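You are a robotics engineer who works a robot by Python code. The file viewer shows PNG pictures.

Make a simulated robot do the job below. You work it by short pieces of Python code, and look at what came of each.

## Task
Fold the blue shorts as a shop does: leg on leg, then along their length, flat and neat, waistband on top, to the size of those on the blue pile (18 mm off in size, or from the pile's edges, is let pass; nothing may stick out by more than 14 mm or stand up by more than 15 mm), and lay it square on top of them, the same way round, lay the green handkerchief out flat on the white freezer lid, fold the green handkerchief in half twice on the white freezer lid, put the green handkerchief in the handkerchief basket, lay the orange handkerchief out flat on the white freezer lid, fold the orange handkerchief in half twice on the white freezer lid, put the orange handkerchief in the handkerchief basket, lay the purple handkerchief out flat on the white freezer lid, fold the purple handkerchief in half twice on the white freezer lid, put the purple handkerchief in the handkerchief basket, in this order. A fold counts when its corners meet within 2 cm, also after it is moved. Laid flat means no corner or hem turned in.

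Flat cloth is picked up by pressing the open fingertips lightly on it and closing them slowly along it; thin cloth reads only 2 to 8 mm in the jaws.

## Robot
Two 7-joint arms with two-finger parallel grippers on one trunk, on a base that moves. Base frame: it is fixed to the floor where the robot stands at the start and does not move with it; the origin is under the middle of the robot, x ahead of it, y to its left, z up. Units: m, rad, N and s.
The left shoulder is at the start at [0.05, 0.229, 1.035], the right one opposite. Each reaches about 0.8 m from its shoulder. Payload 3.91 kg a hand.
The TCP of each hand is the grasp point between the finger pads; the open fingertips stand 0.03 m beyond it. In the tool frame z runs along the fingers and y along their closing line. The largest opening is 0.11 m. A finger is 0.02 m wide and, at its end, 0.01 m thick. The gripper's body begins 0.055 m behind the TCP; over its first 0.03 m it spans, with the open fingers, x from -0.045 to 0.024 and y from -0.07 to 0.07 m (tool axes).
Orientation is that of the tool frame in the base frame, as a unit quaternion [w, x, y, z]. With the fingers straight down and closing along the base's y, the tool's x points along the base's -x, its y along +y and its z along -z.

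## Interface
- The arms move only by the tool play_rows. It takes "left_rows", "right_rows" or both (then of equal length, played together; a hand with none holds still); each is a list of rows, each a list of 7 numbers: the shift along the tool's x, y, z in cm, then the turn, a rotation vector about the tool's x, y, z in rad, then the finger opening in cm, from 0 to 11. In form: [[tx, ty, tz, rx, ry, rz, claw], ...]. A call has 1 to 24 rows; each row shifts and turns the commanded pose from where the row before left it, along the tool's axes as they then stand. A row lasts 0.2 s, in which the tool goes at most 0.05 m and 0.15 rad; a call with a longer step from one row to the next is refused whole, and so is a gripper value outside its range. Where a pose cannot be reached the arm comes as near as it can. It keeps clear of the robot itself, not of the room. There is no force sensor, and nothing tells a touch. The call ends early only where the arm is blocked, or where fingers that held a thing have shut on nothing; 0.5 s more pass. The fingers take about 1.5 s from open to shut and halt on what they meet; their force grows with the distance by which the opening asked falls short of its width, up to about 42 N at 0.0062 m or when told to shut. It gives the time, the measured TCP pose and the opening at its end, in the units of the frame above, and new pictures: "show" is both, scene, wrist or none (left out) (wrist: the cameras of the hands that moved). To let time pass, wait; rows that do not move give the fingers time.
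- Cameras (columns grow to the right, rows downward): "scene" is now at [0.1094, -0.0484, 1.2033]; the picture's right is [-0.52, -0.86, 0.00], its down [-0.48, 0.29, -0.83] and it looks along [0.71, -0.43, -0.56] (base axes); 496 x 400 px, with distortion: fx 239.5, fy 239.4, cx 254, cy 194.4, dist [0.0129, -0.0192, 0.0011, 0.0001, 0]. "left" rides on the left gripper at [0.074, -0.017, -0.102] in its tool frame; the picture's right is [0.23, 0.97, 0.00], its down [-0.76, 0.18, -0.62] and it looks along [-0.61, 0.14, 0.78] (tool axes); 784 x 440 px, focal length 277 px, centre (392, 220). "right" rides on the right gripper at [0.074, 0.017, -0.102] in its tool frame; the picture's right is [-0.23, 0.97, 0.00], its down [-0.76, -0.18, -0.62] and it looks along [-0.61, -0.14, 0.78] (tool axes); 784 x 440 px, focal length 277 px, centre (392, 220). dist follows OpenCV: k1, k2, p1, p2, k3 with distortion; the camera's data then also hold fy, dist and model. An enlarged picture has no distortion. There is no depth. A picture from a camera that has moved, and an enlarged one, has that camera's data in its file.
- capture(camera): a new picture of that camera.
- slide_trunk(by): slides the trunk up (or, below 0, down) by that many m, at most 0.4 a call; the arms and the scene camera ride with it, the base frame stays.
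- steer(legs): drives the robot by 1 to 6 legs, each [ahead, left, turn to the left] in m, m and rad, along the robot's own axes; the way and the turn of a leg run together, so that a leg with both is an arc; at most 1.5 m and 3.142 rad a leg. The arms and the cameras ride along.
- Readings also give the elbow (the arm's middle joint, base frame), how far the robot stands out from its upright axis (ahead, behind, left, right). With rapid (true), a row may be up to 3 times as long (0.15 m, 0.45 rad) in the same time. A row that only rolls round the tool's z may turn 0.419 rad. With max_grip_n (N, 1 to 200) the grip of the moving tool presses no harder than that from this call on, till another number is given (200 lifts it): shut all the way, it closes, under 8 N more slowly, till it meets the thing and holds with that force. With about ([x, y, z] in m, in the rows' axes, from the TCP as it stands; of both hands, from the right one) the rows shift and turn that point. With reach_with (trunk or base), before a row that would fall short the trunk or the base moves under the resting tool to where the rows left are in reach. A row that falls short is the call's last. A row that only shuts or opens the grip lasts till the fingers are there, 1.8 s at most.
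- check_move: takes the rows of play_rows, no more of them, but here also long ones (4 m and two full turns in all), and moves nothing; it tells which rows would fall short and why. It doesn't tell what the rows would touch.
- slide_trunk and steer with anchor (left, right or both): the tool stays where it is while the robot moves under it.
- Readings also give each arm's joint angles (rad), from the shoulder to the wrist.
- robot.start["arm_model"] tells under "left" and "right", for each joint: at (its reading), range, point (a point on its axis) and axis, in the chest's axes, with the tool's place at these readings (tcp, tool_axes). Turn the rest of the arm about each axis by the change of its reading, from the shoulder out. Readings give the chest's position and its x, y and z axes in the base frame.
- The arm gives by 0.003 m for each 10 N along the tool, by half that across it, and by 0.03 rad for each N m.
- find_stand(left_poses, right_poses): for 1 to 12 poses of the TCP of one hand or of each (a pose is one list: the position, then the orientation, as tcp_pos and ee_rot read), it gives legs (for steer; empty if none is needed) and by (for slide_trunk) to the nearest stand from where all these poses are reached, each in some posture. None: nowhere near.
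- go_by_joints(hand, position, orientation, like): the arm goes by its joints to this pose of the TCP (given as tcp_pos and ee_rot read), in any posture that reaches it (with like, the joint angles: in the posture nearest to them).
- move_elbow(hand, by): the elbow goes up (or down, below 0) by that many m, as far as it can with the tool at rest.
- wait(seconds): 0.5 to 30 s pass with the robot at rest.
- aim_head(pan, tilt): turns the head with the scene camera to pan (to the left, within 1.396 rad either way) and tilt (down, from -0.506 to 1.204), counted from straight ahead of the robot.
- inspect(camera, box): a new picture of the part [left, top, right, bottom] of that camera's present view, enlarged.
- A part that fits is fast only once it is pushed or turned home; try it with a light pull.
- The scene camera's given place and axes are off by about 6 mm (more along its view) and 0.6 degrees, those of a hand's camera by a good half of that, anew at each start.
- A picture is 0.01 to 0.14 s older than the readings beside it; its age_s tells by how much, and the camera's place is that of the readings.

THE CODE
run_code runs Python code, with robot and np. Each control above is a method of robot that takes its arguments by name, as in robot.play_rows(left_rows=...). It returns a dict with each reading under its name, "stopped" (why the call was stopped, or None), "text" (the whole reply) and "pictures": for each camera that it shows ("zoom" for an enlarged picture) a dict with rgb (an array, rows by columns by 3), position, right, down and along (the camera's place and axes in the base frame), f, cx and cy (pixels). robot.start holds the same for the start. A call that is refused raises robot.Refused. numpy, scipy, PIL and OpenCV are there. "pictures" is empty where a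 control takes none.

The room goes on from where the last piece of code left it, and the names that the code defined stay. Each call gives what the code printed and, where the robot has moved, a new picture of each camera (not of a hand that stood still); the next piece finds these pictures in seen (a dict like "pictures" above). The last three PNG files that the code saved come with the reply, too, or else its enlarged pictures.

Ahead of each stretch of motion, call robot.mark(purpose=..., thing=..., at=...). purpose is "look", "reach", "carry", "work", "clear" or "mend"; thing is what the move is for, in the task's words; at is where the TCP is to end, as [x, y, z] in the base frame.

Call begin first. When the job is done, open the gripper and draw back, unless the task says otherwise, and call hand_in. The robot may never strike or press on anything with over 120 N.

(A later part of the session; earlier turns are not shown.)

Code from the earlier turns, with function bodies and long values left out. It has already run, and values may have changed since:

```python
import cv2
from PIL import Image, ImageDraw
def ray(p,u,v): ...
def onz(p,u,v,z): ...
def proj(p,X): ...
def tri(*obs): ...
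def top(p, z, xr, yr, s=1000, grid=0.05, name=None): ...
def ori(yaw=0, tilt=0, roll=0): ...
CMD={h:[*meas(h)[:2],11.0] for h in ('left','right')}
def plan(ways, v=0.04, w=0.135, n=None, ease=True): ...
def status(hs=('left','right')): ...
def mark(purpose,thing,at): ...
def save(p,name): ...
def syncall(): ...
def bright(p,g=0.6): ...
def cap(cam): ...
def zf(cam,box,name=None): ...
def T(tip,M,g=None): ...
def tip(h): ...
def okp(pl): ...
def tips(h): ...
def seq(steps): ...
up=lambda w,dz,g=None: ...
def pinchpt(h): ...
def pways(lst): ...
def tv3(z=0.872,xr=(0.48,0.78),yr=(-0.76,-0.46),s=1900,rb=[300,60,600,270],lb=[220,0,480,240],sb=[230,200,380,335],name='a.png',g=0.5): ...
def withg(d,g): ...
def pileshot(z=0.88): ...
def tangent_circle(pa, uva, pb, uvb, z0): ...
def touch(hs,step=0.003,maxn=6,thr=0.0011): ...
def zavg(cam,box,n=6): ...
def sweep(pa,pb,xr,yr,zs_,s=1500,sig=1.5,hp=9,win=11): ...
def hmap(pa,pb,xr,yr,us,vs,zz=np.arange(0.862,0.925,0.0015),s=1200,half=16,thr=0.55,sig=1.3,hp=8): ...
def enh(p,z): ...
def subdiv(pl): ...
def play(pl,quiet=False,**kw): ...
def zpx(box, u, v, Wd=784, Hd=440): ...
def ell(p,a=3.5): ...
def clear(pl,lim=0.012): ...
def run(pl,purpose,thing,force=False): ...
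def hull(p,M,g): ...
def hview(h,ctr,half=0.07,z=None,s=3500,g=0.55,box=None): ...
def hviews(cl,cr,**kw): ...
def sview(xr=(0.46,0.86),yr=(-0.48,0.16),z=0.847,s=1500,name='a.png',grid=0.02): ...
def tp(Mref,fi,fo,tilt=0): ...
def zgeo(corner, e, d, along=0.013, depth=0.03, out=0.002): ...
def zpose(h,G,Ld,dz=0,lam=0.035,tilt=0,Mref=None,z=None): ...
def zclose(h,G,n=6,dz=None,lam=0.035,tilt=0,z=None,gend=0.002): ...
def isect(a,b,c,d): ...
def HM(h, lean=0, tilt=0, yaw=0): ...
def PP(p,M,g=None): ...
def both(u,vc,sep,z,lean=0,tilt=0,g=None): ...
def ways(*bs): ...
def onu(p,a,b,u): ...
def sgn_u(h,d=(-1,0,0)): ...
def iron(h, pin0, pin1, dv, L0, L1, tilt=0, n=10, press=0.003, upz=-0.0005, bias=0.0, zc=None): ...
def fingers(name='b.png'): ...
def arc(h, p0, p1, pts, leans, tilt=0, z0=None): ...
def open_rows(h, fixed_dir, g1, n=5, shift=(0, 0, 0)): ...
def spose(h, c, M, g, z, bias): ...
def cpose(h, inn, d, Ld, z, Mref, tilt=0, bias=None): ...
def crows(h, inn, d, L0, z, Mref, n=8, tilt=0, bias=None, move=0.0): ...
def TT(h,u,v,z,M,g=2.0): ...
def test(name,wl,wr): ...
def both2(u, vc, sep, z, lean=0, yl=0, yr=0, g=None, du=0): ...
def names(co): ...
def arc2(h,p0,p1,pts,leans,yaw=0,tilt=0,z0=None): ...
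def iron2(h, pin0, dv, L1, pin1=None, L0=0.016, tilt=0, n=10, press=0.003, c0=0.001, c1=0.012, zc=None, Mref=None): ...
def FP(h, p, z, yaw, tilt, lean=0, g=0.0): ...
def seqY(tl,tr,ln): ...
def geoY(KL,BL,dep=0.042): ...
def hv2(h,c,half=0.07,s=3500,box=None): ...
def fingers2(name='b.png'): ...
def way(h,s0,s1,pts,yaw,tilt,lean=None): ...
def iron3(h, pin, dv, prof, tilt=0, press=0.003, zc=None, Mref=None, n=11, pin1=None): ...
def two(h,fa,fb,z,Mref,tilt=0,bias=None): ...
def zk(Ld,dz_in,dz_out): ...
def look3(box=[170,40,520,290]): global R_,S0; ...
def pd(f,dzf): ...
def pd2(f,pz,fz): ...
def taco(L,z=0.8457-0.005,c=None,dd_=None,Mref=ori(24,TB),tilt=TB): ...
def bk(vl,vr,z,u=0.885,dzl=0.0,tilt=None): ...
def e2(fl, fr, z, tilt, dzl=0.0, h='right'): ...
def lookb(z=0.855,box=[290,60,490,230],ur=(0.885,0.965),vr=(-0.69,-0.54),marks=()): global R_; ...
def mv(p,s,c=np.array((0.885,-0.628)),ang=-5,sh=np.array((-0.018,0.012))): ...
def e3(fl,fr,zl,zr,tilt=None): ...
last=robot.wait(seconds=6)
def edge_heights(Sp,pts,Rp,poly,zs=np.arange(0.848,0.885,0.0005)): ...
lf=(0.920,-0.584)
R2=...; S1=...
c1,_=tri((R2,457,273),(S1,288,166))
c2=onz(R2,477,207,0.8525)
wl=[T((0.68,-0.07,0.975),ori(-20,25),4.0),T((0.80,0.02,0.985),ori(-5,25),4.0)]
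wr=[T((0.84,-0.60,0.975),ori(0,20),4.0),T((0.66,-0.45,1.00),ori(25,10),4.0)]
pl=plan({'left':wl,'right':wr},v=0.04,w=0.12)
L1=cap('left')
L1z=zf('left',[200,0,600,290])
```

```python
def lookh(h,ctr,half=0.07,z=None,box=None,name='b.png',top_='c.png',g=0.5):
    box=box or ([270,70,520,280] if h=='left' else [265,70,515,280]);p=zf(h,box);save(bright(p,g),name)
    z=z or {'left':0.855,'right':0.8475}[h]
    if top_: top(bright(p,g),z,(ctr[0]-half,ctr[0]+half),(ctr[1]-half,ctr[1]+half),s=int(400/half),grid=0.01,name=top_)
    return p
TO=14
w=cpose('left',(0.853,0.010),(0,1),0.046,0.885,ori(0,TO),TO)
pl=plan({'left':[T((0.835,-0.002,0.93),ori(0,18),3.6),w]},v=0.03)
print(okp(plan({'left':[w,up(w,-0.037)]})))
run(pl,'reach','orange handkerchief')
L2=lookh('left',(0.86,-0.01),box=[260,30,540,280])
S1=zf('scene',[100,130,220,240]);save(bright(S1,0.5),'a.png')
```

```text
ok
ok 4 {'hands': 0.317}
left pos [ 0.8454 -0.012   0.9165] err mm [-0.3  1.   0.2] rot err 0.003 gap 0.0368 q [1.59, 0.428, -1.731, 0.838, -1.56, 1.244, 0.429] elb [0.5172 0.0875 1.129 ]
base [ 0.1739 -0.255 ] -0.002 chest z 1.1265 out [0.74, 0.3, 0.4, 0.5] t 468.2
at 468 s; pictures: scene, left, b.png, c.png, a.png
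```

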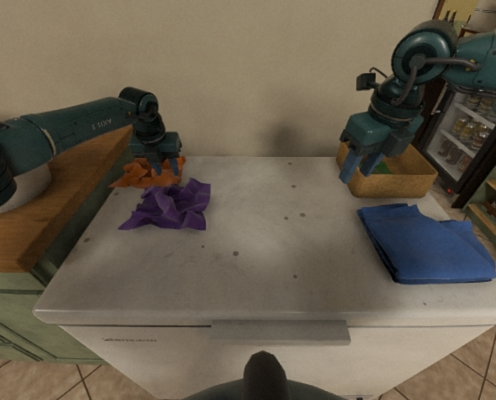

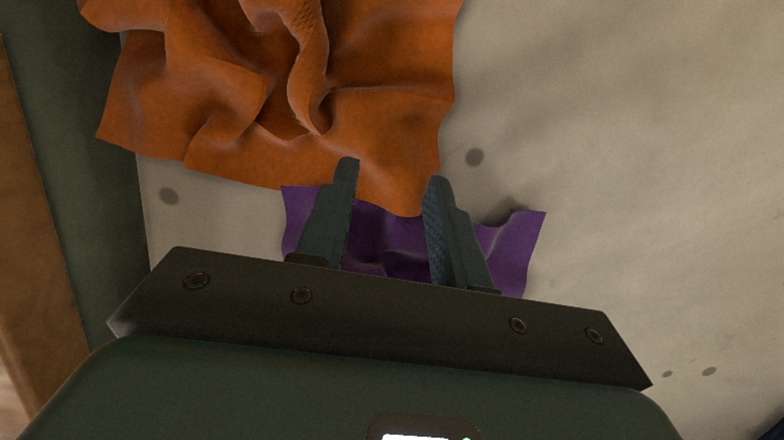

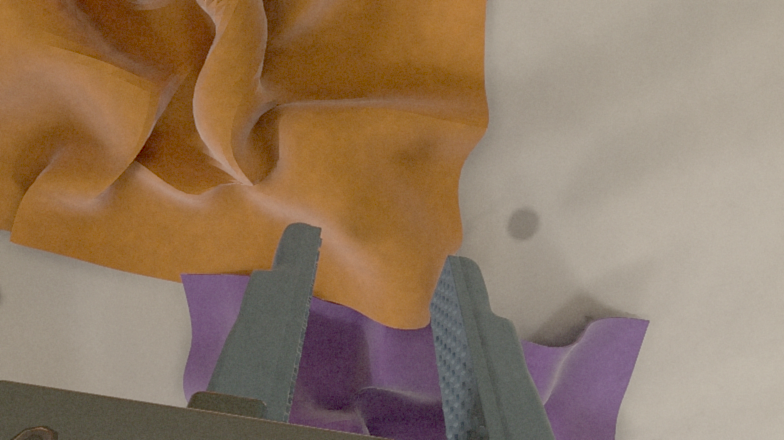

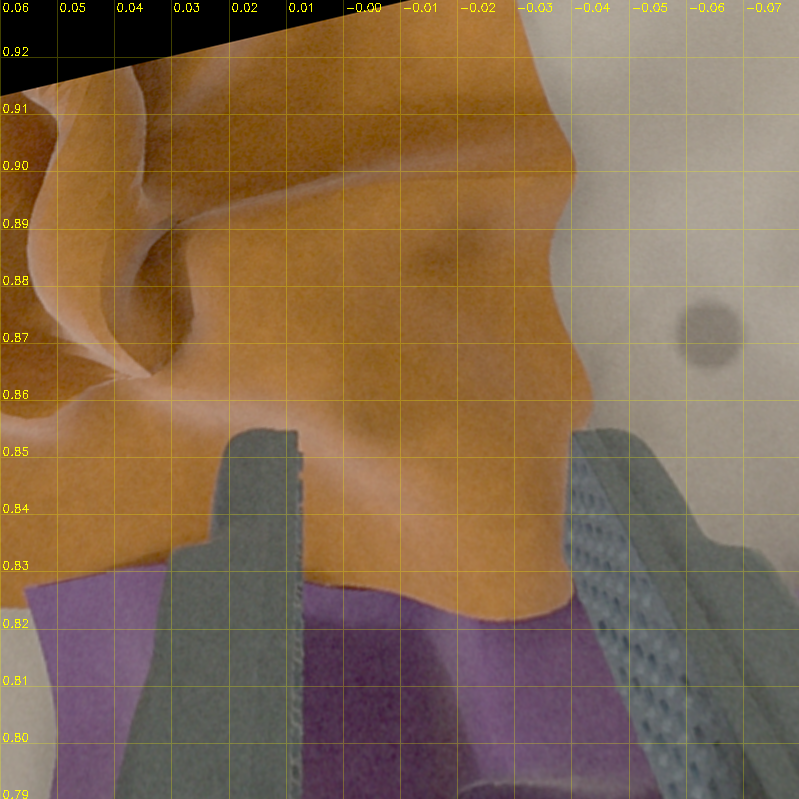

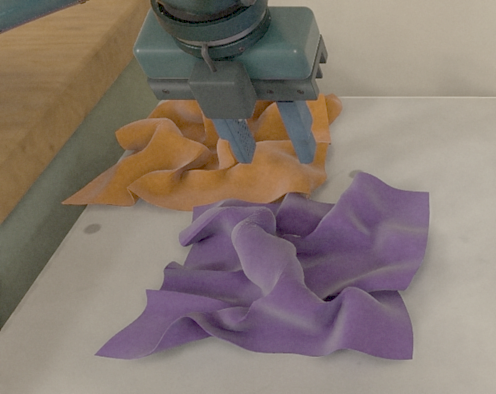

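```python
inn=np.array((0.854,0.018));L0=0.052
pl=plan({'left':[cpose('left',inn,(0,1),L0,0.868,ori(0,TO),TO),cpose('left',inn,(0,1),L0,0.8535,ori(0,TO),TO)]},v=0.012)
run(pl,'reach','orange handkerchief')
print(touch(['left'],step=0.003,maxn=4,thr=0.0015));status(['left'])
L2=lookh('left',(0.86,-0.01),box=[260,70,540,280])
```

```text
ok 3 {'hands': 0.329}
left pos [ 0.8458 -0.0064  0.8867] err mm [-0.9  1.6  1.9] rot err 0.006 gap 0.0415 q [1.536, 0.424, -1.735, 0.813, -1.571, 1.19, 0.414] elb [0.5172 0.0874 1.113 ]
base [ 0.1739 -0.255 ] -0.002 chest z 1.1266 out [0.74, 0.3, 0.4, 0.5] t 469.2
left tip [ 0.8445 -0.0064  0.8554] err 1.9
{'left': np.float64(0.8554056552055301)}
left pos [ 0.8458 -0.0064  0.8867] err mm [-0.9  1.6  1.9] rot err 0.006 gap 0.0415 q [1.536, 0.424, -1.735, 0.813, -1.571, 1.19, 0.414] elb [0.5172 0.0874 1.113 ]
base [ 0.1739 -0.255 ] -0.002 chest z 1.1266 out [0.74, 0.3, 0.4, 0.5] t 469.2
at 469 s; pictures: scene, left, b.png, c.png
```

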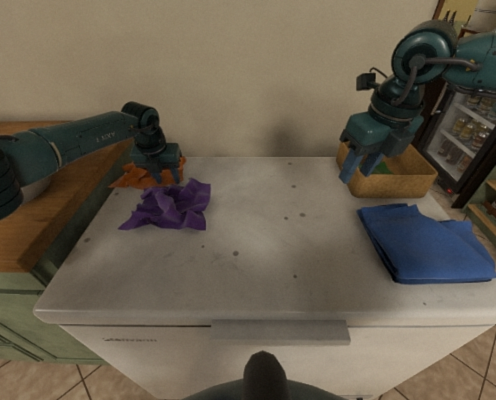

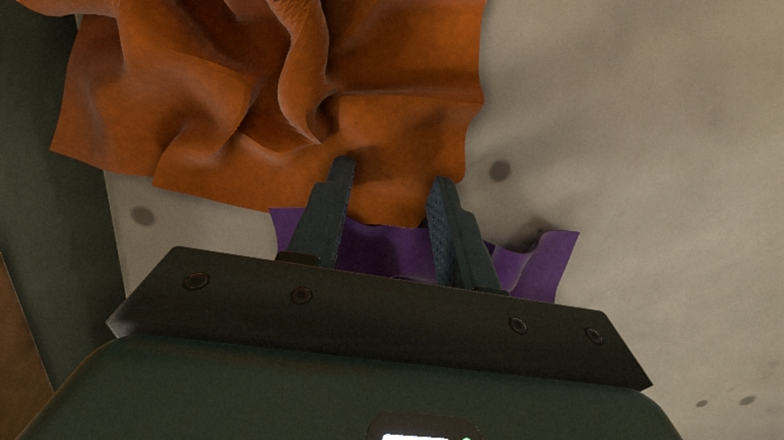

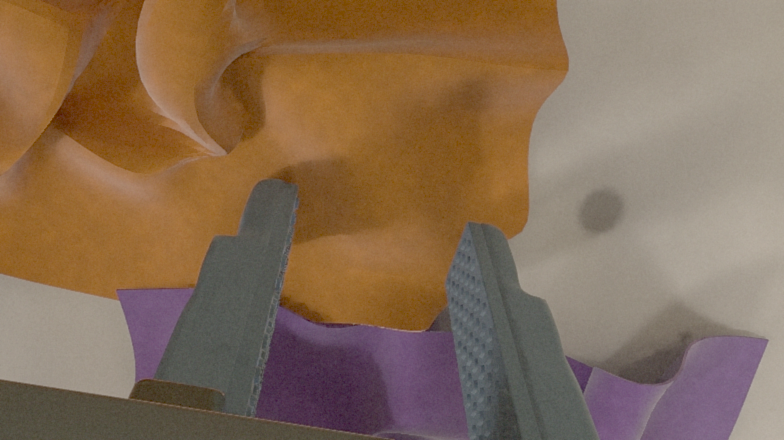

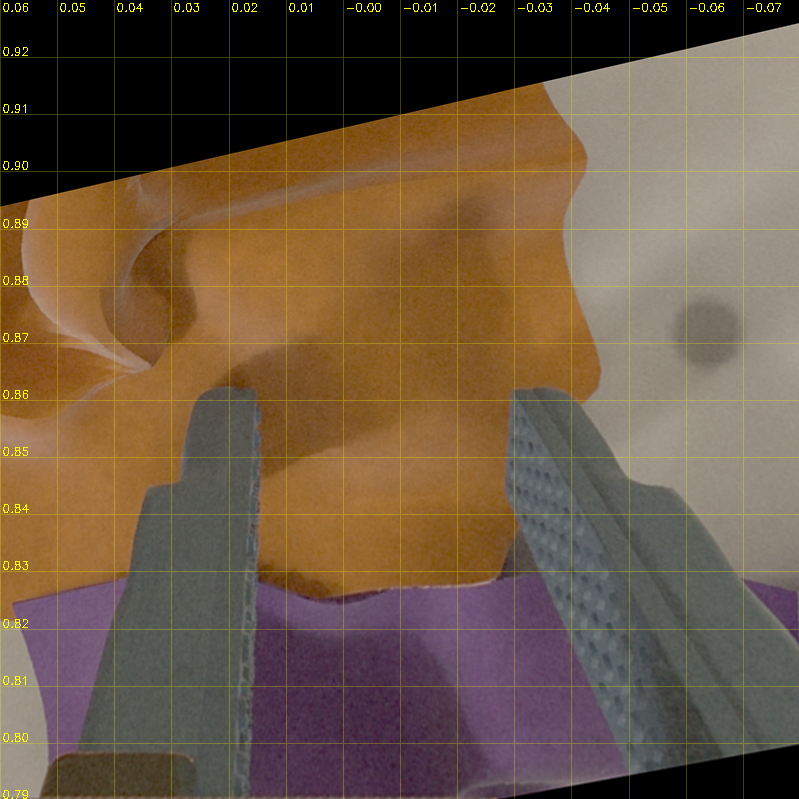

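```python
rows=crows('left',inn,(0,1),L0,0.8512,ori(0,TO),n=8,tilt=TO,move=0.3)
run({'left':[cpose('left',inn,(0,1),L0,0.8512,ori(0,TO),TO)]+rows[:4]},'reach','orange handkerchief')
L2=lookh('left',(0.86,-0.0),box=[290,100,490,260],top_=None)
S1=zf('scene',[135,150,195,200]);save(bright(S1,0.5),'a.png')
```

```text
ok 5 {'hands': 0.336}
left pos [ 0.8464 -0.0031  0.8866] err mm [-0.4  0.7  4.2] rot err 0.008 gap 0.0209 q [1.534, 0.431, -1.731, 0.81, -1.569, 1.187, 0.403] elb [0.5165 0.0892 1.1129]
base [ 0.1739 -0.255 ] -0.002 chest z 1.1265 out [0.74, 0.3, 0.4, 0.5] t 470.8
at 471 s; pictures: scene, left, b.png, a.png
```

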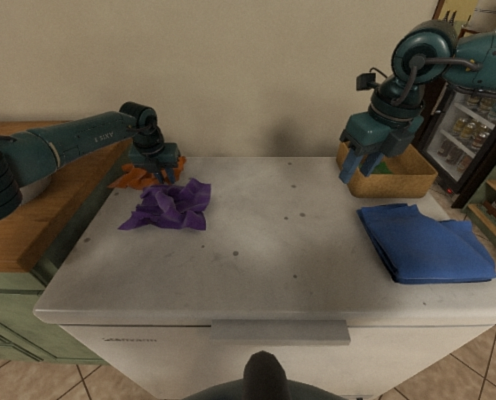

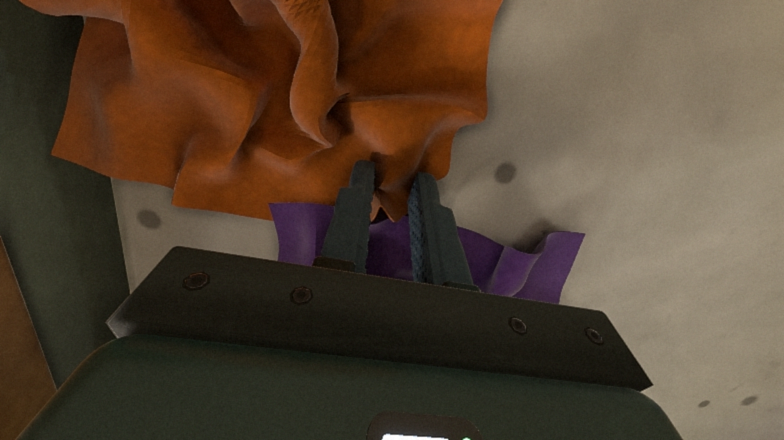

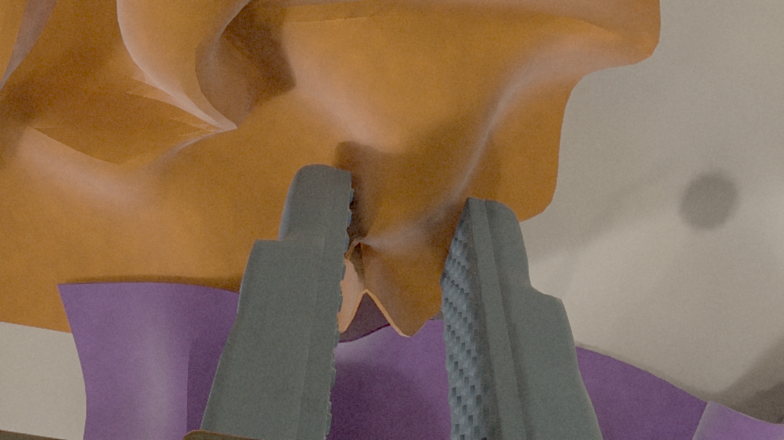

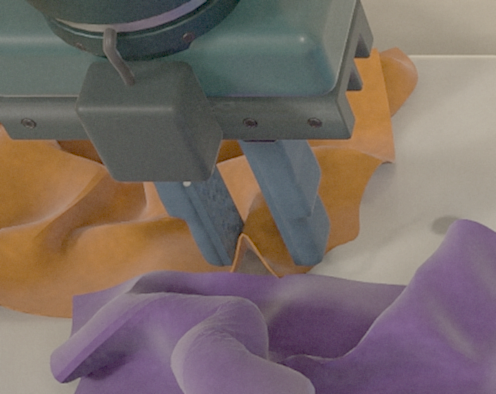

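```python
r=rows[4:];r=r+[(r[-1][0],r[-1][1],0.0)]
run({'left':r},'reach','orange handkerchief')
w=CMD['left']
pl=plan({'left':[up(w,0.012),(w[0]+np.array([0.008,-0.003,0.035]),w[1],0.0)]},v=0.012);run(pl,'carry','orange handkerchief')
L2=lookh('left',(0.86,-0.0),box=[290,100,490,260],top_=None)
S1=zf('scene',[100,130,220,240]);save(bright(S1,0.5),'a.png')
```

```text
ok 5 {'hands': 0.341}
left pos [ 0.8464 -0.0009  0.8864] err mm [-0.3 -0.3  4.1] rot err 0.009 gap 0.0064 q [1.534, 0.435, -1.731, 0.81, -1.569, 1.187, 0.398] elb [0.5161 0.0901 1.113 ]
base [ 0.1739 -0.255 ] -0.002 chest z 1.1265 out [0.74, 0.3, 0.4, 0.5] t 472.0
ok 4 {'hands': 0.335}
left pos [ 0.8533 -0.0027  0.9174] err mm [-1.4  0.9  0.1] rot err 0.007 gap 0.0061 q [1.581, 0.407, -1.716, 0.761, -1.553, 1.248, 0.368] elb [0.5189 0.0816 1.127 ]
base [ 0.1739 -0.255 ] -0.002 chest z 1.1265 out [0.75, 0.3, 0.4, 0.5] t 473.8
at 474 s; pictures: scene, left, b.png, a.png
```

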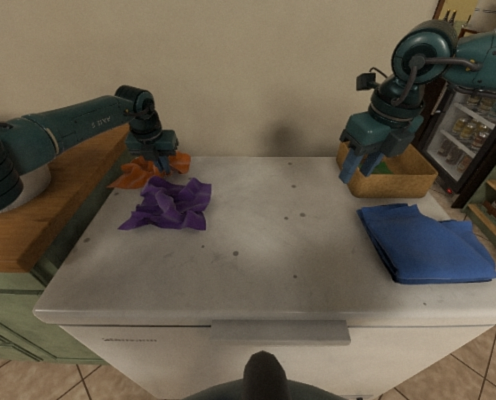

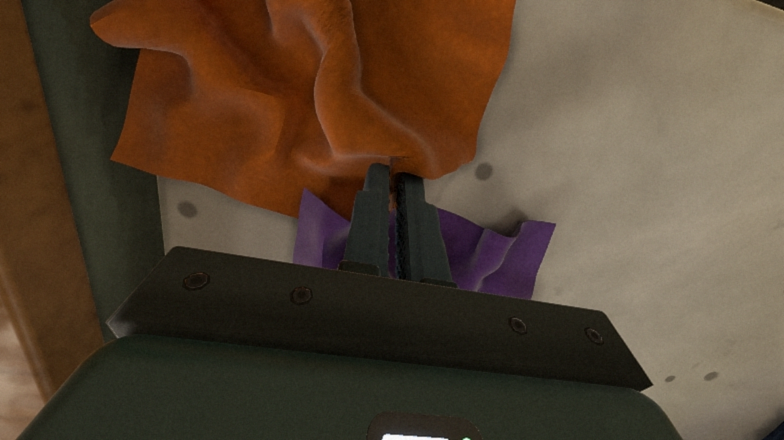

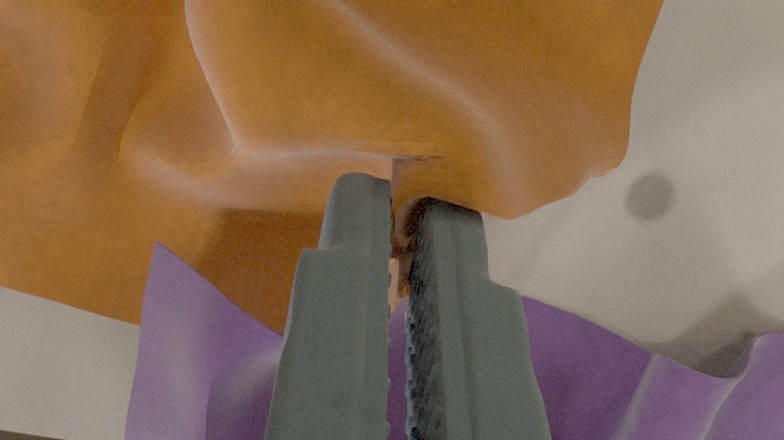

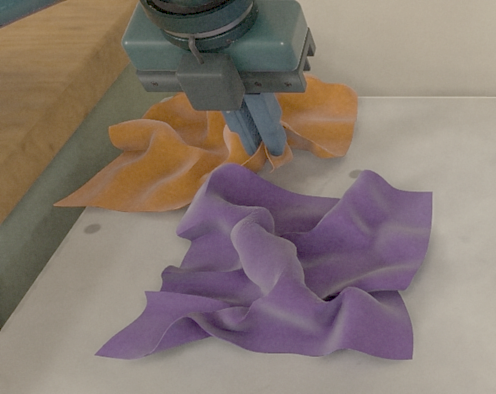

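```python
ws=[T((0.878,-0.012,0.905),ori(0,20),0.0),T((0.885,-0.02,0.96),ori(-5,22),0.0),T((0.875,-0.03,1.12),ori(-15,20),0.0)]
pl=plan({'left':ws},v=0.035);ok=run(pl,'carry','orange handkerchief')
S1=zf('scene',[60,20,260,240]);save(bright(S1,0.5),'a.png')
```

```text
left hand would fall short: row 8 (row 8: the arm is stretched; short by 0.024 m and 0.017 rad; the last pose is in reach with the trunk moved by 0.05 8 {'hands': 0.3}
NOT RUN
at 474 s; pictures: scene, a.png
```

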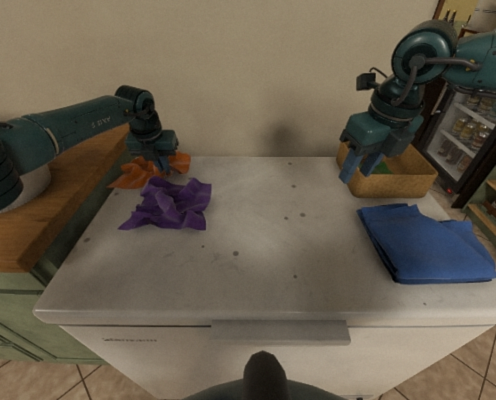

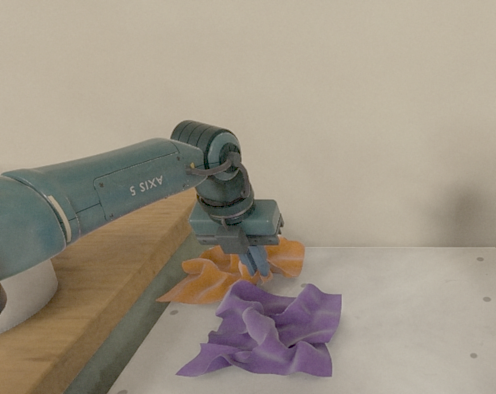

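```python
ws=[T((0.876,-0.012,0.905),ori(0,20),0.0),T((0.884,-0.02,0.96),ori(-5,24),0.0),T((0.872,-0.035,1.06),ori(-10,27),0.0)]
pl=plan({'left':ws},v=0.035);ok=run(pl,'carry','orange handkerchief')
if ok is not False:
    mark('carry','orange handkerchief',CMD['left'][0]+np.array([0,0,0.1]))
    z0=last['chest position'][2];last=robot.slide_trunk(by=0.097);print(last['stopped']);syncall();status()
S1=zf('scene',[60,40,260,260]);save(bright(S1,0.5),'a.png')
```

```text
ok 6 {'hands': 0.289}
left pos [ 0.8658 -0.0331  1.0907] err mm [-0.7  1.  -0.1] rot err 0.008 gap 0.0061 q [1.845, 0.438, -1.663, 0.871, -1.518, 1.288, 0.276] elb [0.5055 0.0907 1.2031]
base [ 0.1739 -0.255 ] -0.002 chest z 1.1266 out [0.73, 0.3, 0.4, 0.5] t 475.5
None
left pos [ 0.8663 -0.033   1.1868] err mm [0. 0. 0.] rot err 0.0 gap 0.0061 q [1.848, 0.436, -1.672, 0.871, -1.511, 1.286, 0.278] elb [0.5053 0.0908 1.3001]
right pos [ 0.6644 -0.444   1.1263] err mm [0. 0. 0.] rot err 0.0 gap 0.0403 q [2.005, 0.782, -1.859, 1.758, -1.351, 1.389, 0.511] elb [ 0.4381 -0.6849  1.3169]
base [ 0.1739 -0.255 ] -0.002 chest z 1.2233 out [0.73, 0.3, 0.4, 0.5] t 477.4
at 478 s; pictures: scene, right, left, a.png
```

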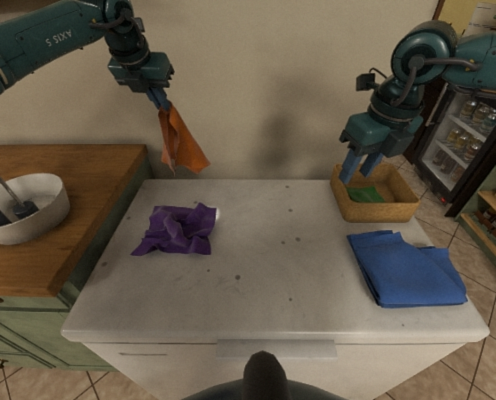

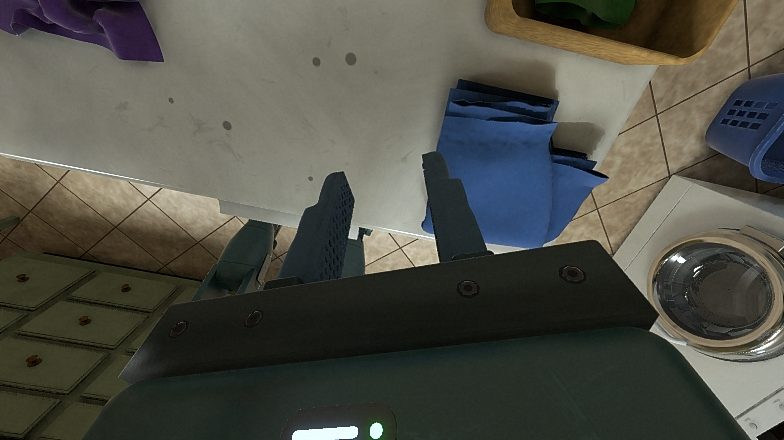

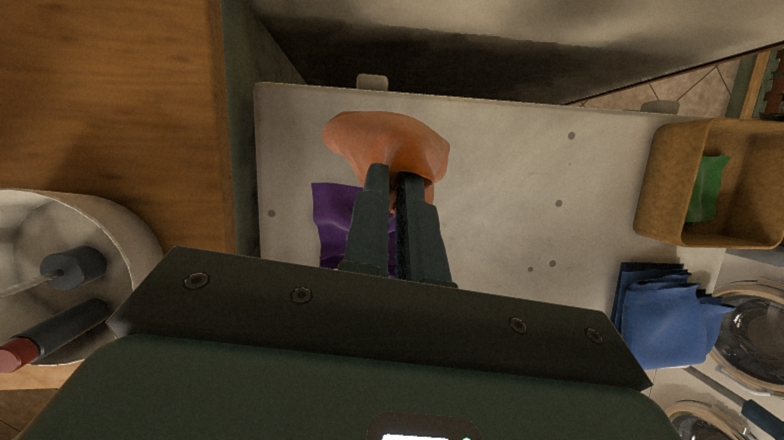

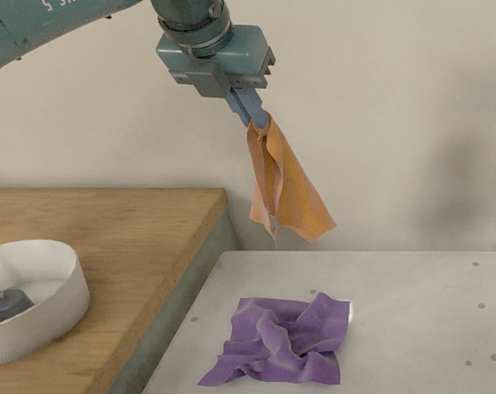

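```python
wl=[T((0.82,-0.12,1.185),ori(-40,22),0.0),T((0.69,-0.17,1.20),ori(-90,10),0.0)]
wr=[T((0.66,-0.45,1.06),ori(55,35),5.0),T((0.68,-0.42,1.02),HM('right',0,65),5.0)]
pl=plan({'left':wl,'right':wr},v=0.03,w=0.11);ok=run(pl,'carry','orange handkerchief')
last=robot.wait(seconds=0.6)
S1=zf('scene',[140,30,340,260]);save(bright(S1,0.5),'a.png');R1=cap('right');save(bright(R1,0.55),'b.png');L1=cap('left');save(bright(L1,0.55),'c.png')
```

```text
ok 15 {'hands': 0.274}
left pos [ 0.6891 -0.1741  1.2324] err mm [-0.9 -0.5  1.3] rot err 0.001 gap 0.002 q [1.913, 0.386, -1.475, 1.26, -1.223, 1.735, -0.614] elb [0.5033 0.0753 1.325 ]
right pos [ 0.6802 -0.4435  1.0426] err mm [ 0.2 -0.2  1.8] rot err 0.002 gap 0.0502 q [1.312, 0.983, -1.511, 1.433, -0.525, 1.087, -1.541] elb [ 0.4065 -0.7268  1.177 ]
base [ 0.1739 -0.255 ] -0.002 chest z 1.2241 out [0.57, 0.3, 0.39, 0.54] t 482.7
at 484 s; pictures: scene, right, left, a.png, b.png, c.png
```

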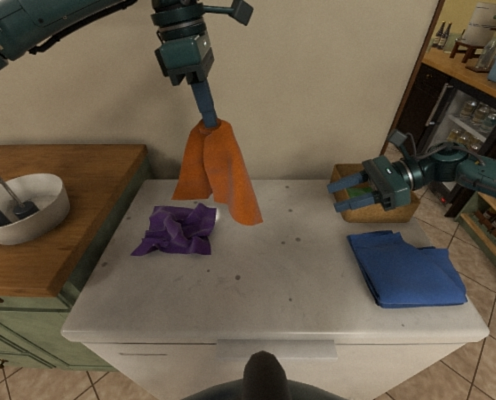

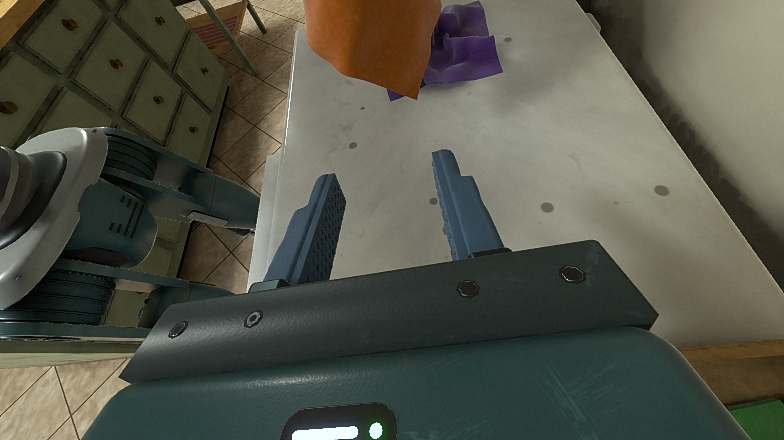

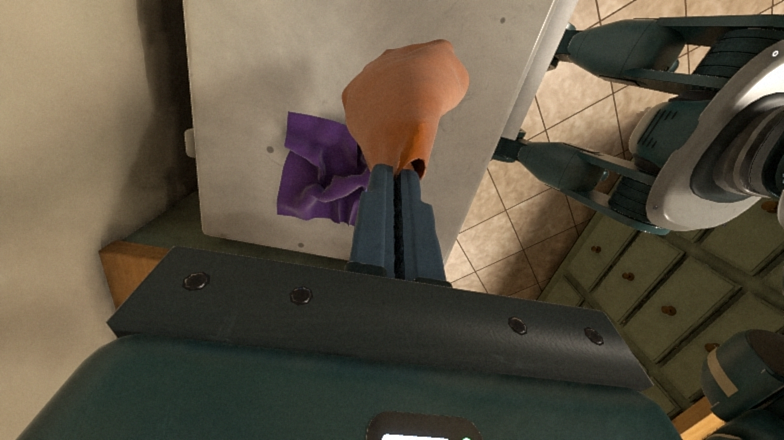

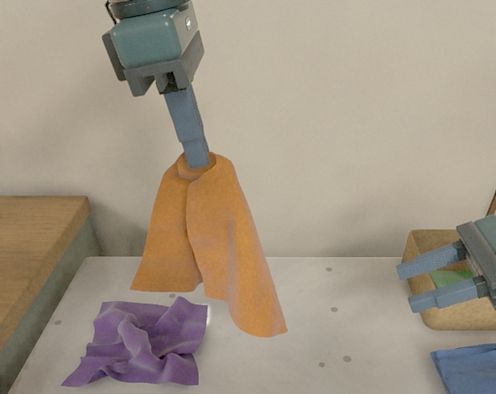

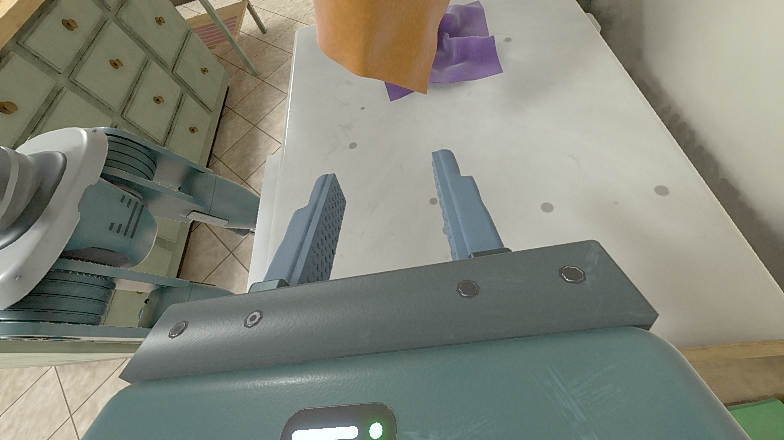

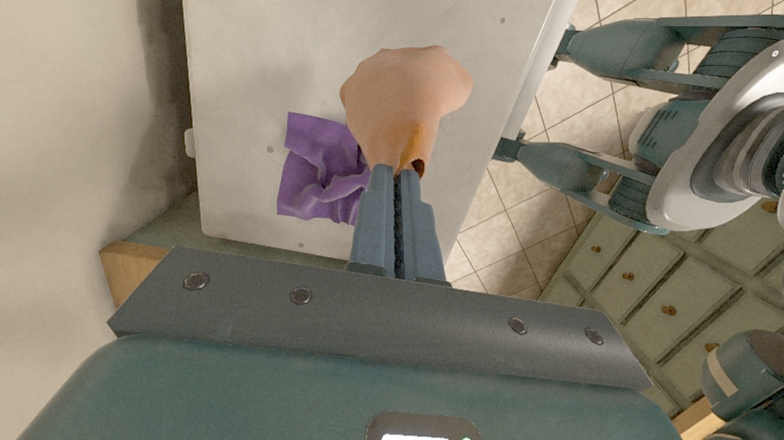

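```python
last=robot.wait(seconds=1.5)
S1=zf('scene',[155,105,285,235]);save(bright(S1,0.5),'a.png');R1=zf('right',[280,0,520,135]);save(bright(R1,0.55),'b.png');L1=zf('left',[300,20,520,200]);save(bright(L1,0.65),'c.png')
```

```text
at 488 s; pictures: scene, a.png, b.png, c.png
```

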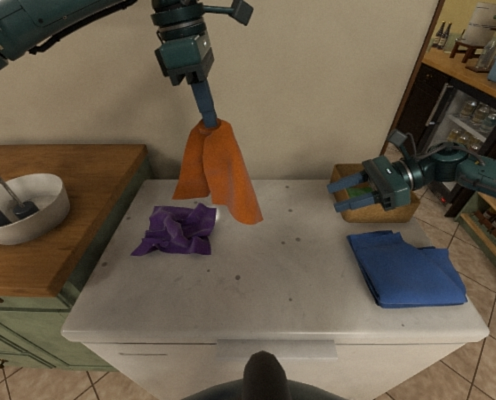

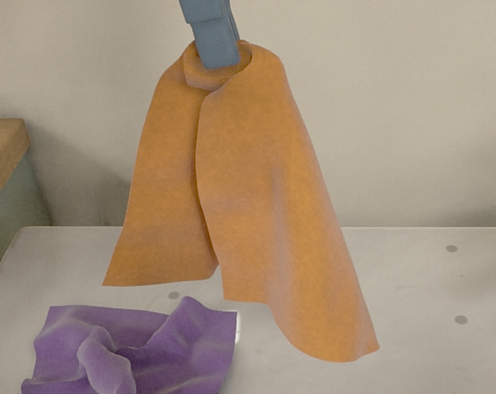

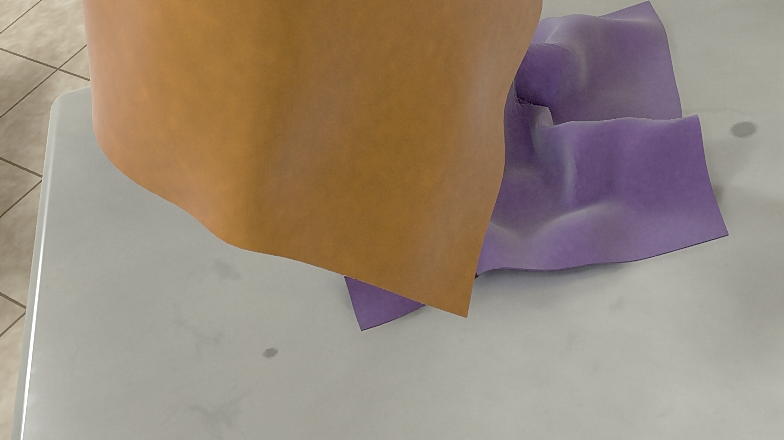

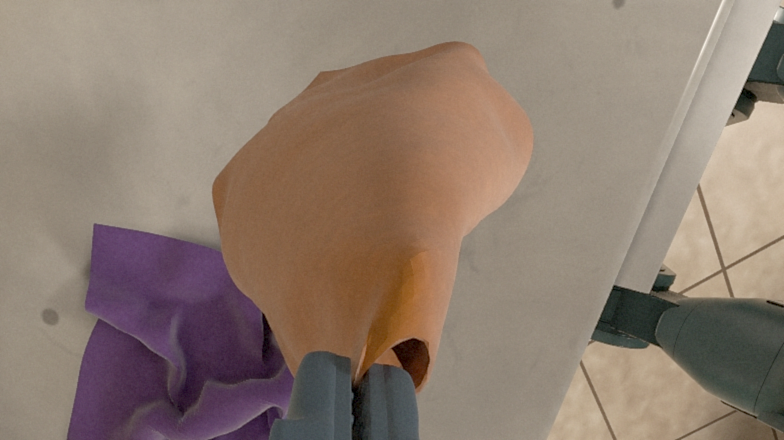

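```python
print(tri((S1,380,348),(R1,467,317)))
wl=[T((0.745,-0.22,1.20),ori(10,12),0.0)]
wr=[T((0.60,-0.36,1.015),ori(28,68),5.0)]
pl=plan({'left':wl,'right':wr},v=0.03,w=0.11);ok=run(pl,'reach','orange handkerchief')
if ok is not False:
    last=robot.wait(seconds=1.5)
    S1=zf('scene',[170,90,320,240]);save(bright(S1,0.5),'a.png');R1=zf('right',[240,0,560,200]);save(bright(R1,0.55),'b.png');L1=zf('left',[280,20,540,220]);save(bright(L1,0.65),'c.png')
```

```text
(array([ 0.7088, -0.2725,  0.9436]), [0.0096, 0.0096])
ok 16 {'hands': 0.217}
left pos [ 0.7471 -0.2196  1.2317] err mm [-0.5 -0.   0.5] rot err 0.005 gap 0.002 q [2.025, 0.098, -1.719, 0.969, -1.323, 1.641, 1.026] elb [ 0.5061 -0.0118  1.357 ]
right pos [ 0.5786 -0.3722  1.0357] err mm [ 0.1 -0.7  1.1] rot err 0.003 gap 0.0502 q [1.791, 0.911, -2.384, 2.496, -0.272, -1.04, -1.227] elb [ 0.4229 -0.7166  1.2532]
base [ 0.1739 -0.255 ] -0.002 chest z 1.2239 out [0.64, 0.3, 0.31, 0.54] t 492.1
at 494 s; pictures: scene, right, left, a.png, b.png, c.png
```

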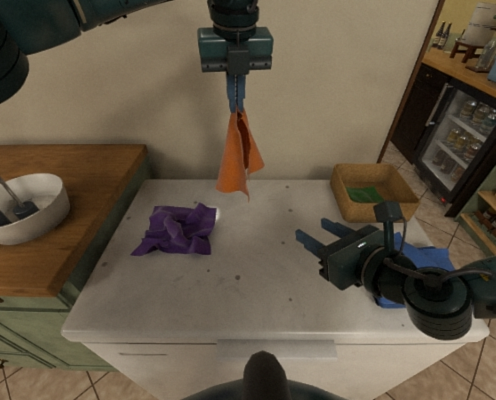

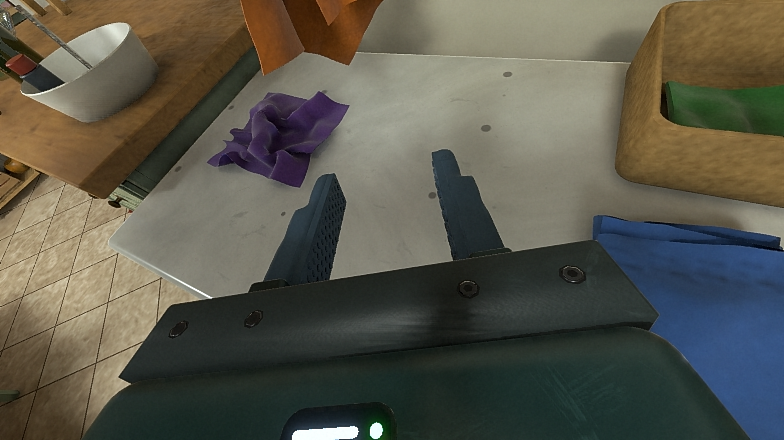

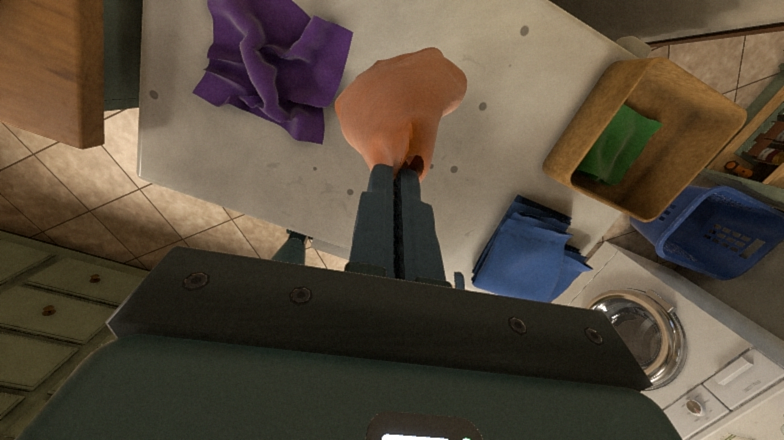

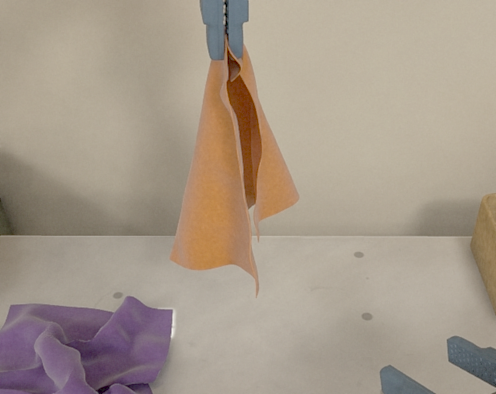

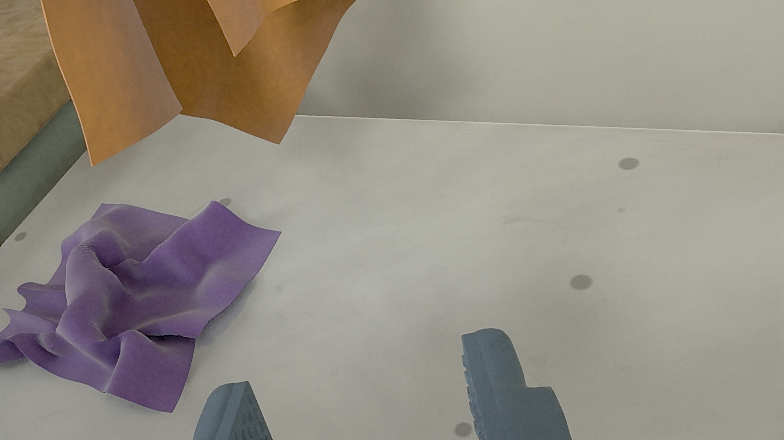

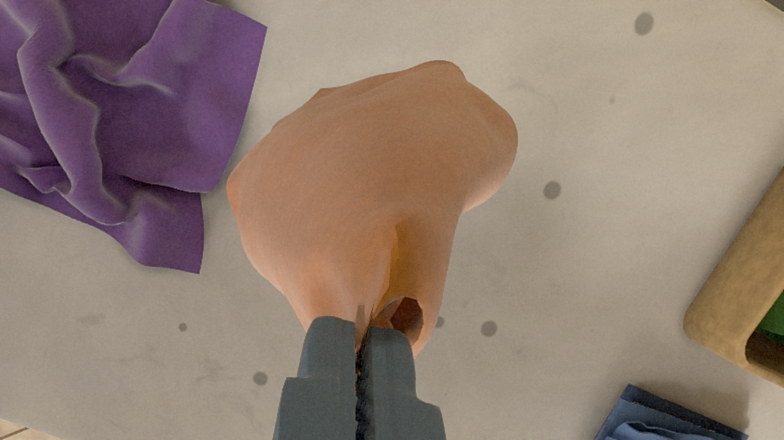

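```python
print('D',tri((S1,258,297),(R1,92,165)));print('B',tri((S1,259,241),(R1,236,56)));print('C',tri((S1,252,206),(R1,279,143)));print(tip('left'))
S2=zf('scene',[228,130,272,204]);save(bright(S2,0.45),'a.png');R2=zf('right',[290,0,400,62]);save(bright(R2,0.5),'b.png')
```

```text
D (array([ 0.6561, -0.2421,  1.0402]), [0.0008, 0.0008])
B (array([ 0.7446, -0.2418,  1.0259]), [0.0001, 0.0001])
C (array([ 0.7774, -0.2348,  1.0041]), [0.0307, 0.0307])
[ 0.7446 -0.2199  1.2005]
at 494 s; pictures: a.png, b.png
```

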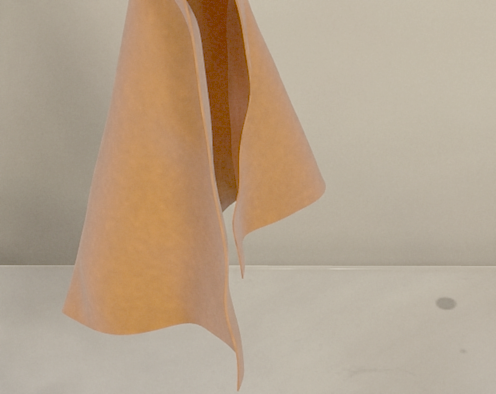

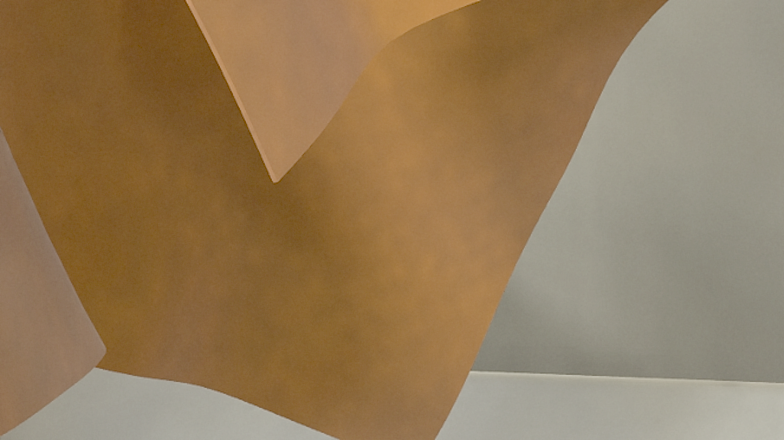

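```python
def epi(Pa,pa,Pb,poly,ts=np.arange(0.1,1.2,0.0005)):
    o,d=ray(Pa,*pa);X=o+ts[:,None]*d/np.linalg.norm(d);uv=proj(Pb,X);poly=np.array(poly,float);best=[]
    for a,b in zip(poly[:-1],poly[1:]):
        t=np.clip(((uv-a)@(b-a))/((b-a)@(b-a)),0,1);best.append(np.linalg.norm(uv-(a+t[:,None]*(b-a)),axis=1))
    dd_=np.min(best,0);i=dd_.argmin();return np.round(X[i],4),round(dd_[i],1)
print('B',tri((S2,243,279),(R2,276,182)))
hem=[(243,279),(244,250),(246,234),(255,228),(290,212),(325,192)]
for q in [(330,115),(383,45),(430,20),(480,0)]: print('hem',epi(R2,q,S2,hem))
ab=[(243,279),(236,245),(233,220),(238,190),(241,150),(248,110)]
for q in [(230,88),(187,0)]: print('AB',epi(R2,q,S2,ab))
hd=[(238,391),(237,352),(215,332),(190,324),(150,332),(110,333),(64,313)]
for q in [(140,140),(181,110)]: print('D hem',epi(R1,q,S2,hd))
print(R1['position'],S2['position'])
```

```text
B (array([ 0.7436, -0.2415,  1.0255]), [0.0008, 0.0008])
hem (array([ 0.7587, -0.2416,  1.026 ]), np.float64(0.3))
hem (array([ 0.7731, -0.2423,  1.0267]), np.float64(0.0))
hem (array([ 0.7791, -0.2462,  1.0265]), np.float64(0.2))
hem (array([ 0.7835, -0.2516,  1.0266]), np.float64(0.1))
AB (array([ 0.7448, -0.2395,  1.0362]), np.float64(0.3))
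AB (array([ 0.7447, -0.2383,  1.0454]), np.float64(0.2))
D hem (array([ 0.6816, -0.2397,  1.0326]), np.float64(0.0))
D hem (array([ 0.7271, -0.218 ,  1.0144]), np.float64(4.0))
[ 0.5302 -0.4212  1.1422] [ 0.2933 -0.251   1.3807]
at 494 s; pictures: none, as the robot has not moved
```

```python
MG=ori(38,88);gB=np.array((0.761,-0.236,1.040));fz=MG[:,2]
pl=plan({'right':[PP(gB-0.09*fz+np.array([0,-0.012,0]),ori(36,82),4.0),PP(gB-0.035*fz,MG,3.2)]},v=0.03,w=0.11)
ok=run(pl,'reach','orange handkerchief')
S2=zf('scene',[215,130,305,220]);save(bright(S2,0.45),'a.png');R2=zf('right',[290,70,490,230]);im=bright(R2,0.5)['rgb'].copy()
for m in [(0.7436,-0.2415,1.0255),(0.7731,-0.2423,1.0267),gB]:
    x,y=proj(R2,[m])[0];cv2.drawMarker(im,(int(x),int(y)),(0,0,255),cv2.MARKER_CROSS,10,1)
Image.fromarray(im).save('b.png')
```

```text
ok 6 {'hands': 0.158}
right pos [ 0.7094 -0.2759  1.0436] err mm [-0.4  0.1  1.3] rot err 0.006 gap 0.0322 q [1.447, 0.641, -2.004, 1.901, -0.731, -0.766, -0.953] elb [ 0.4804 -0.651   1.183 ]
base [ 0.1739 -0.255 ] -0.002 chest z 1.2228 out [0.64, 0.3, 0.31, 0.47] t 495.4
at 496 s; pictures: scene, right, a.png, b.png
```

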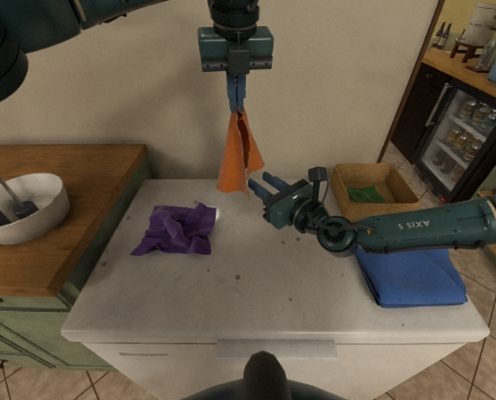

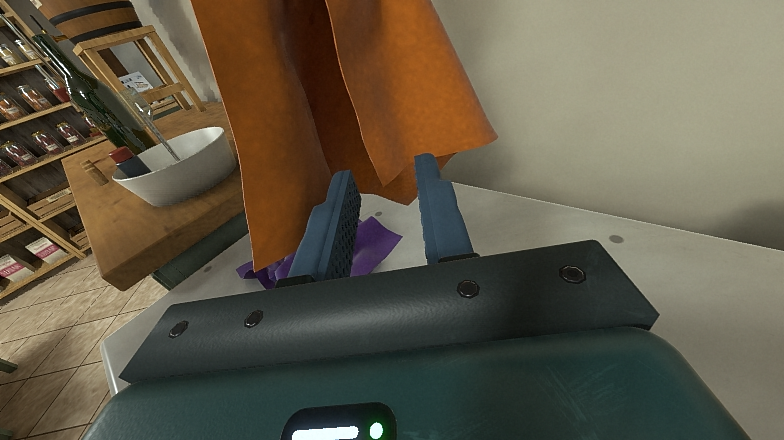

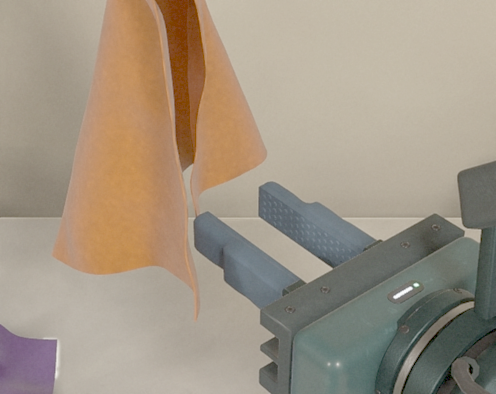

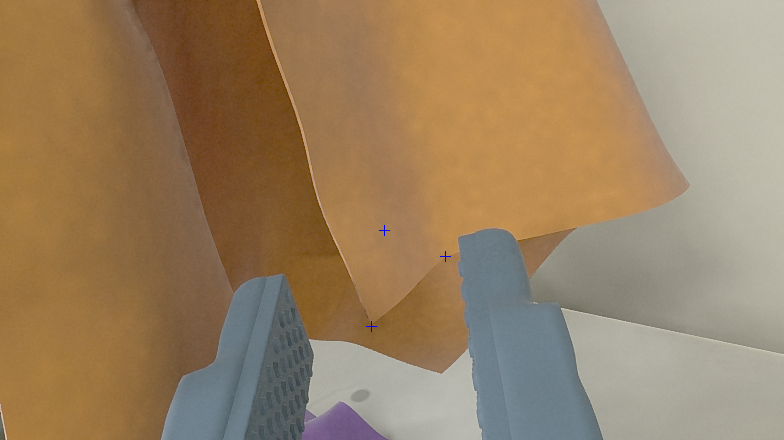

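```python
gB2=gB+0.004*fz+np.array([0,0,-0.001])
pl=plan({'right':[PP(gB2,MG,3.0)]},v=0.014)
run(pl,'reach','orange handkerchief')
R2=zf('right',[290,70,490,230]);save(bright(R2,0.5),'c.png')
run({'right':[PP(gB2,MG,g) for g in (2.2,1.4,0.6,0.0,0.0)]},'reach','orange handkerchief')
S2=zf('scene',[215,130,305,220]);save(bright(S2,0.45),'a.png');R2=zf('right',[290,70,490,230]);save(bright(R2,0.5),'b.png')
```

```text
ok 3 {'hands': 0.129}
right pos [ 0.7405 -0.2518  1.0405] err mm [0.  0.2 0.6] rot err 0.005 gap 0.0293 q [1.431, 0.538, -1.967, 1.752, -0.717, -0.719, -0.927] elb [ 0.4962 -0.6231  1.1772]
base [ 0.1739 -0.255 ] -0.002 chest z 1.2228 out [0.64, 0.3, 0.31, 0.44] t 496.9
ok 5 {'hands': 0.129}
right pos [ 0.7401 -0.2519  1.041 ] err mm [-0.4  0.1  1.1] rot err 0.005 gap 0.0017 q [1.431, 0.538, -1.967, 1.752, -0.717, -0.717, -0.927] elb [ 0.4962 -0.6231  1.1772]
base [ 0.1739 -0.255 ] -0.002 chest z 1.2228 out [0.64, 0.3, 0.31, 0.44] t 503.5
at 504 s; pictures: scene, right, c.png, a.png, b.png
```

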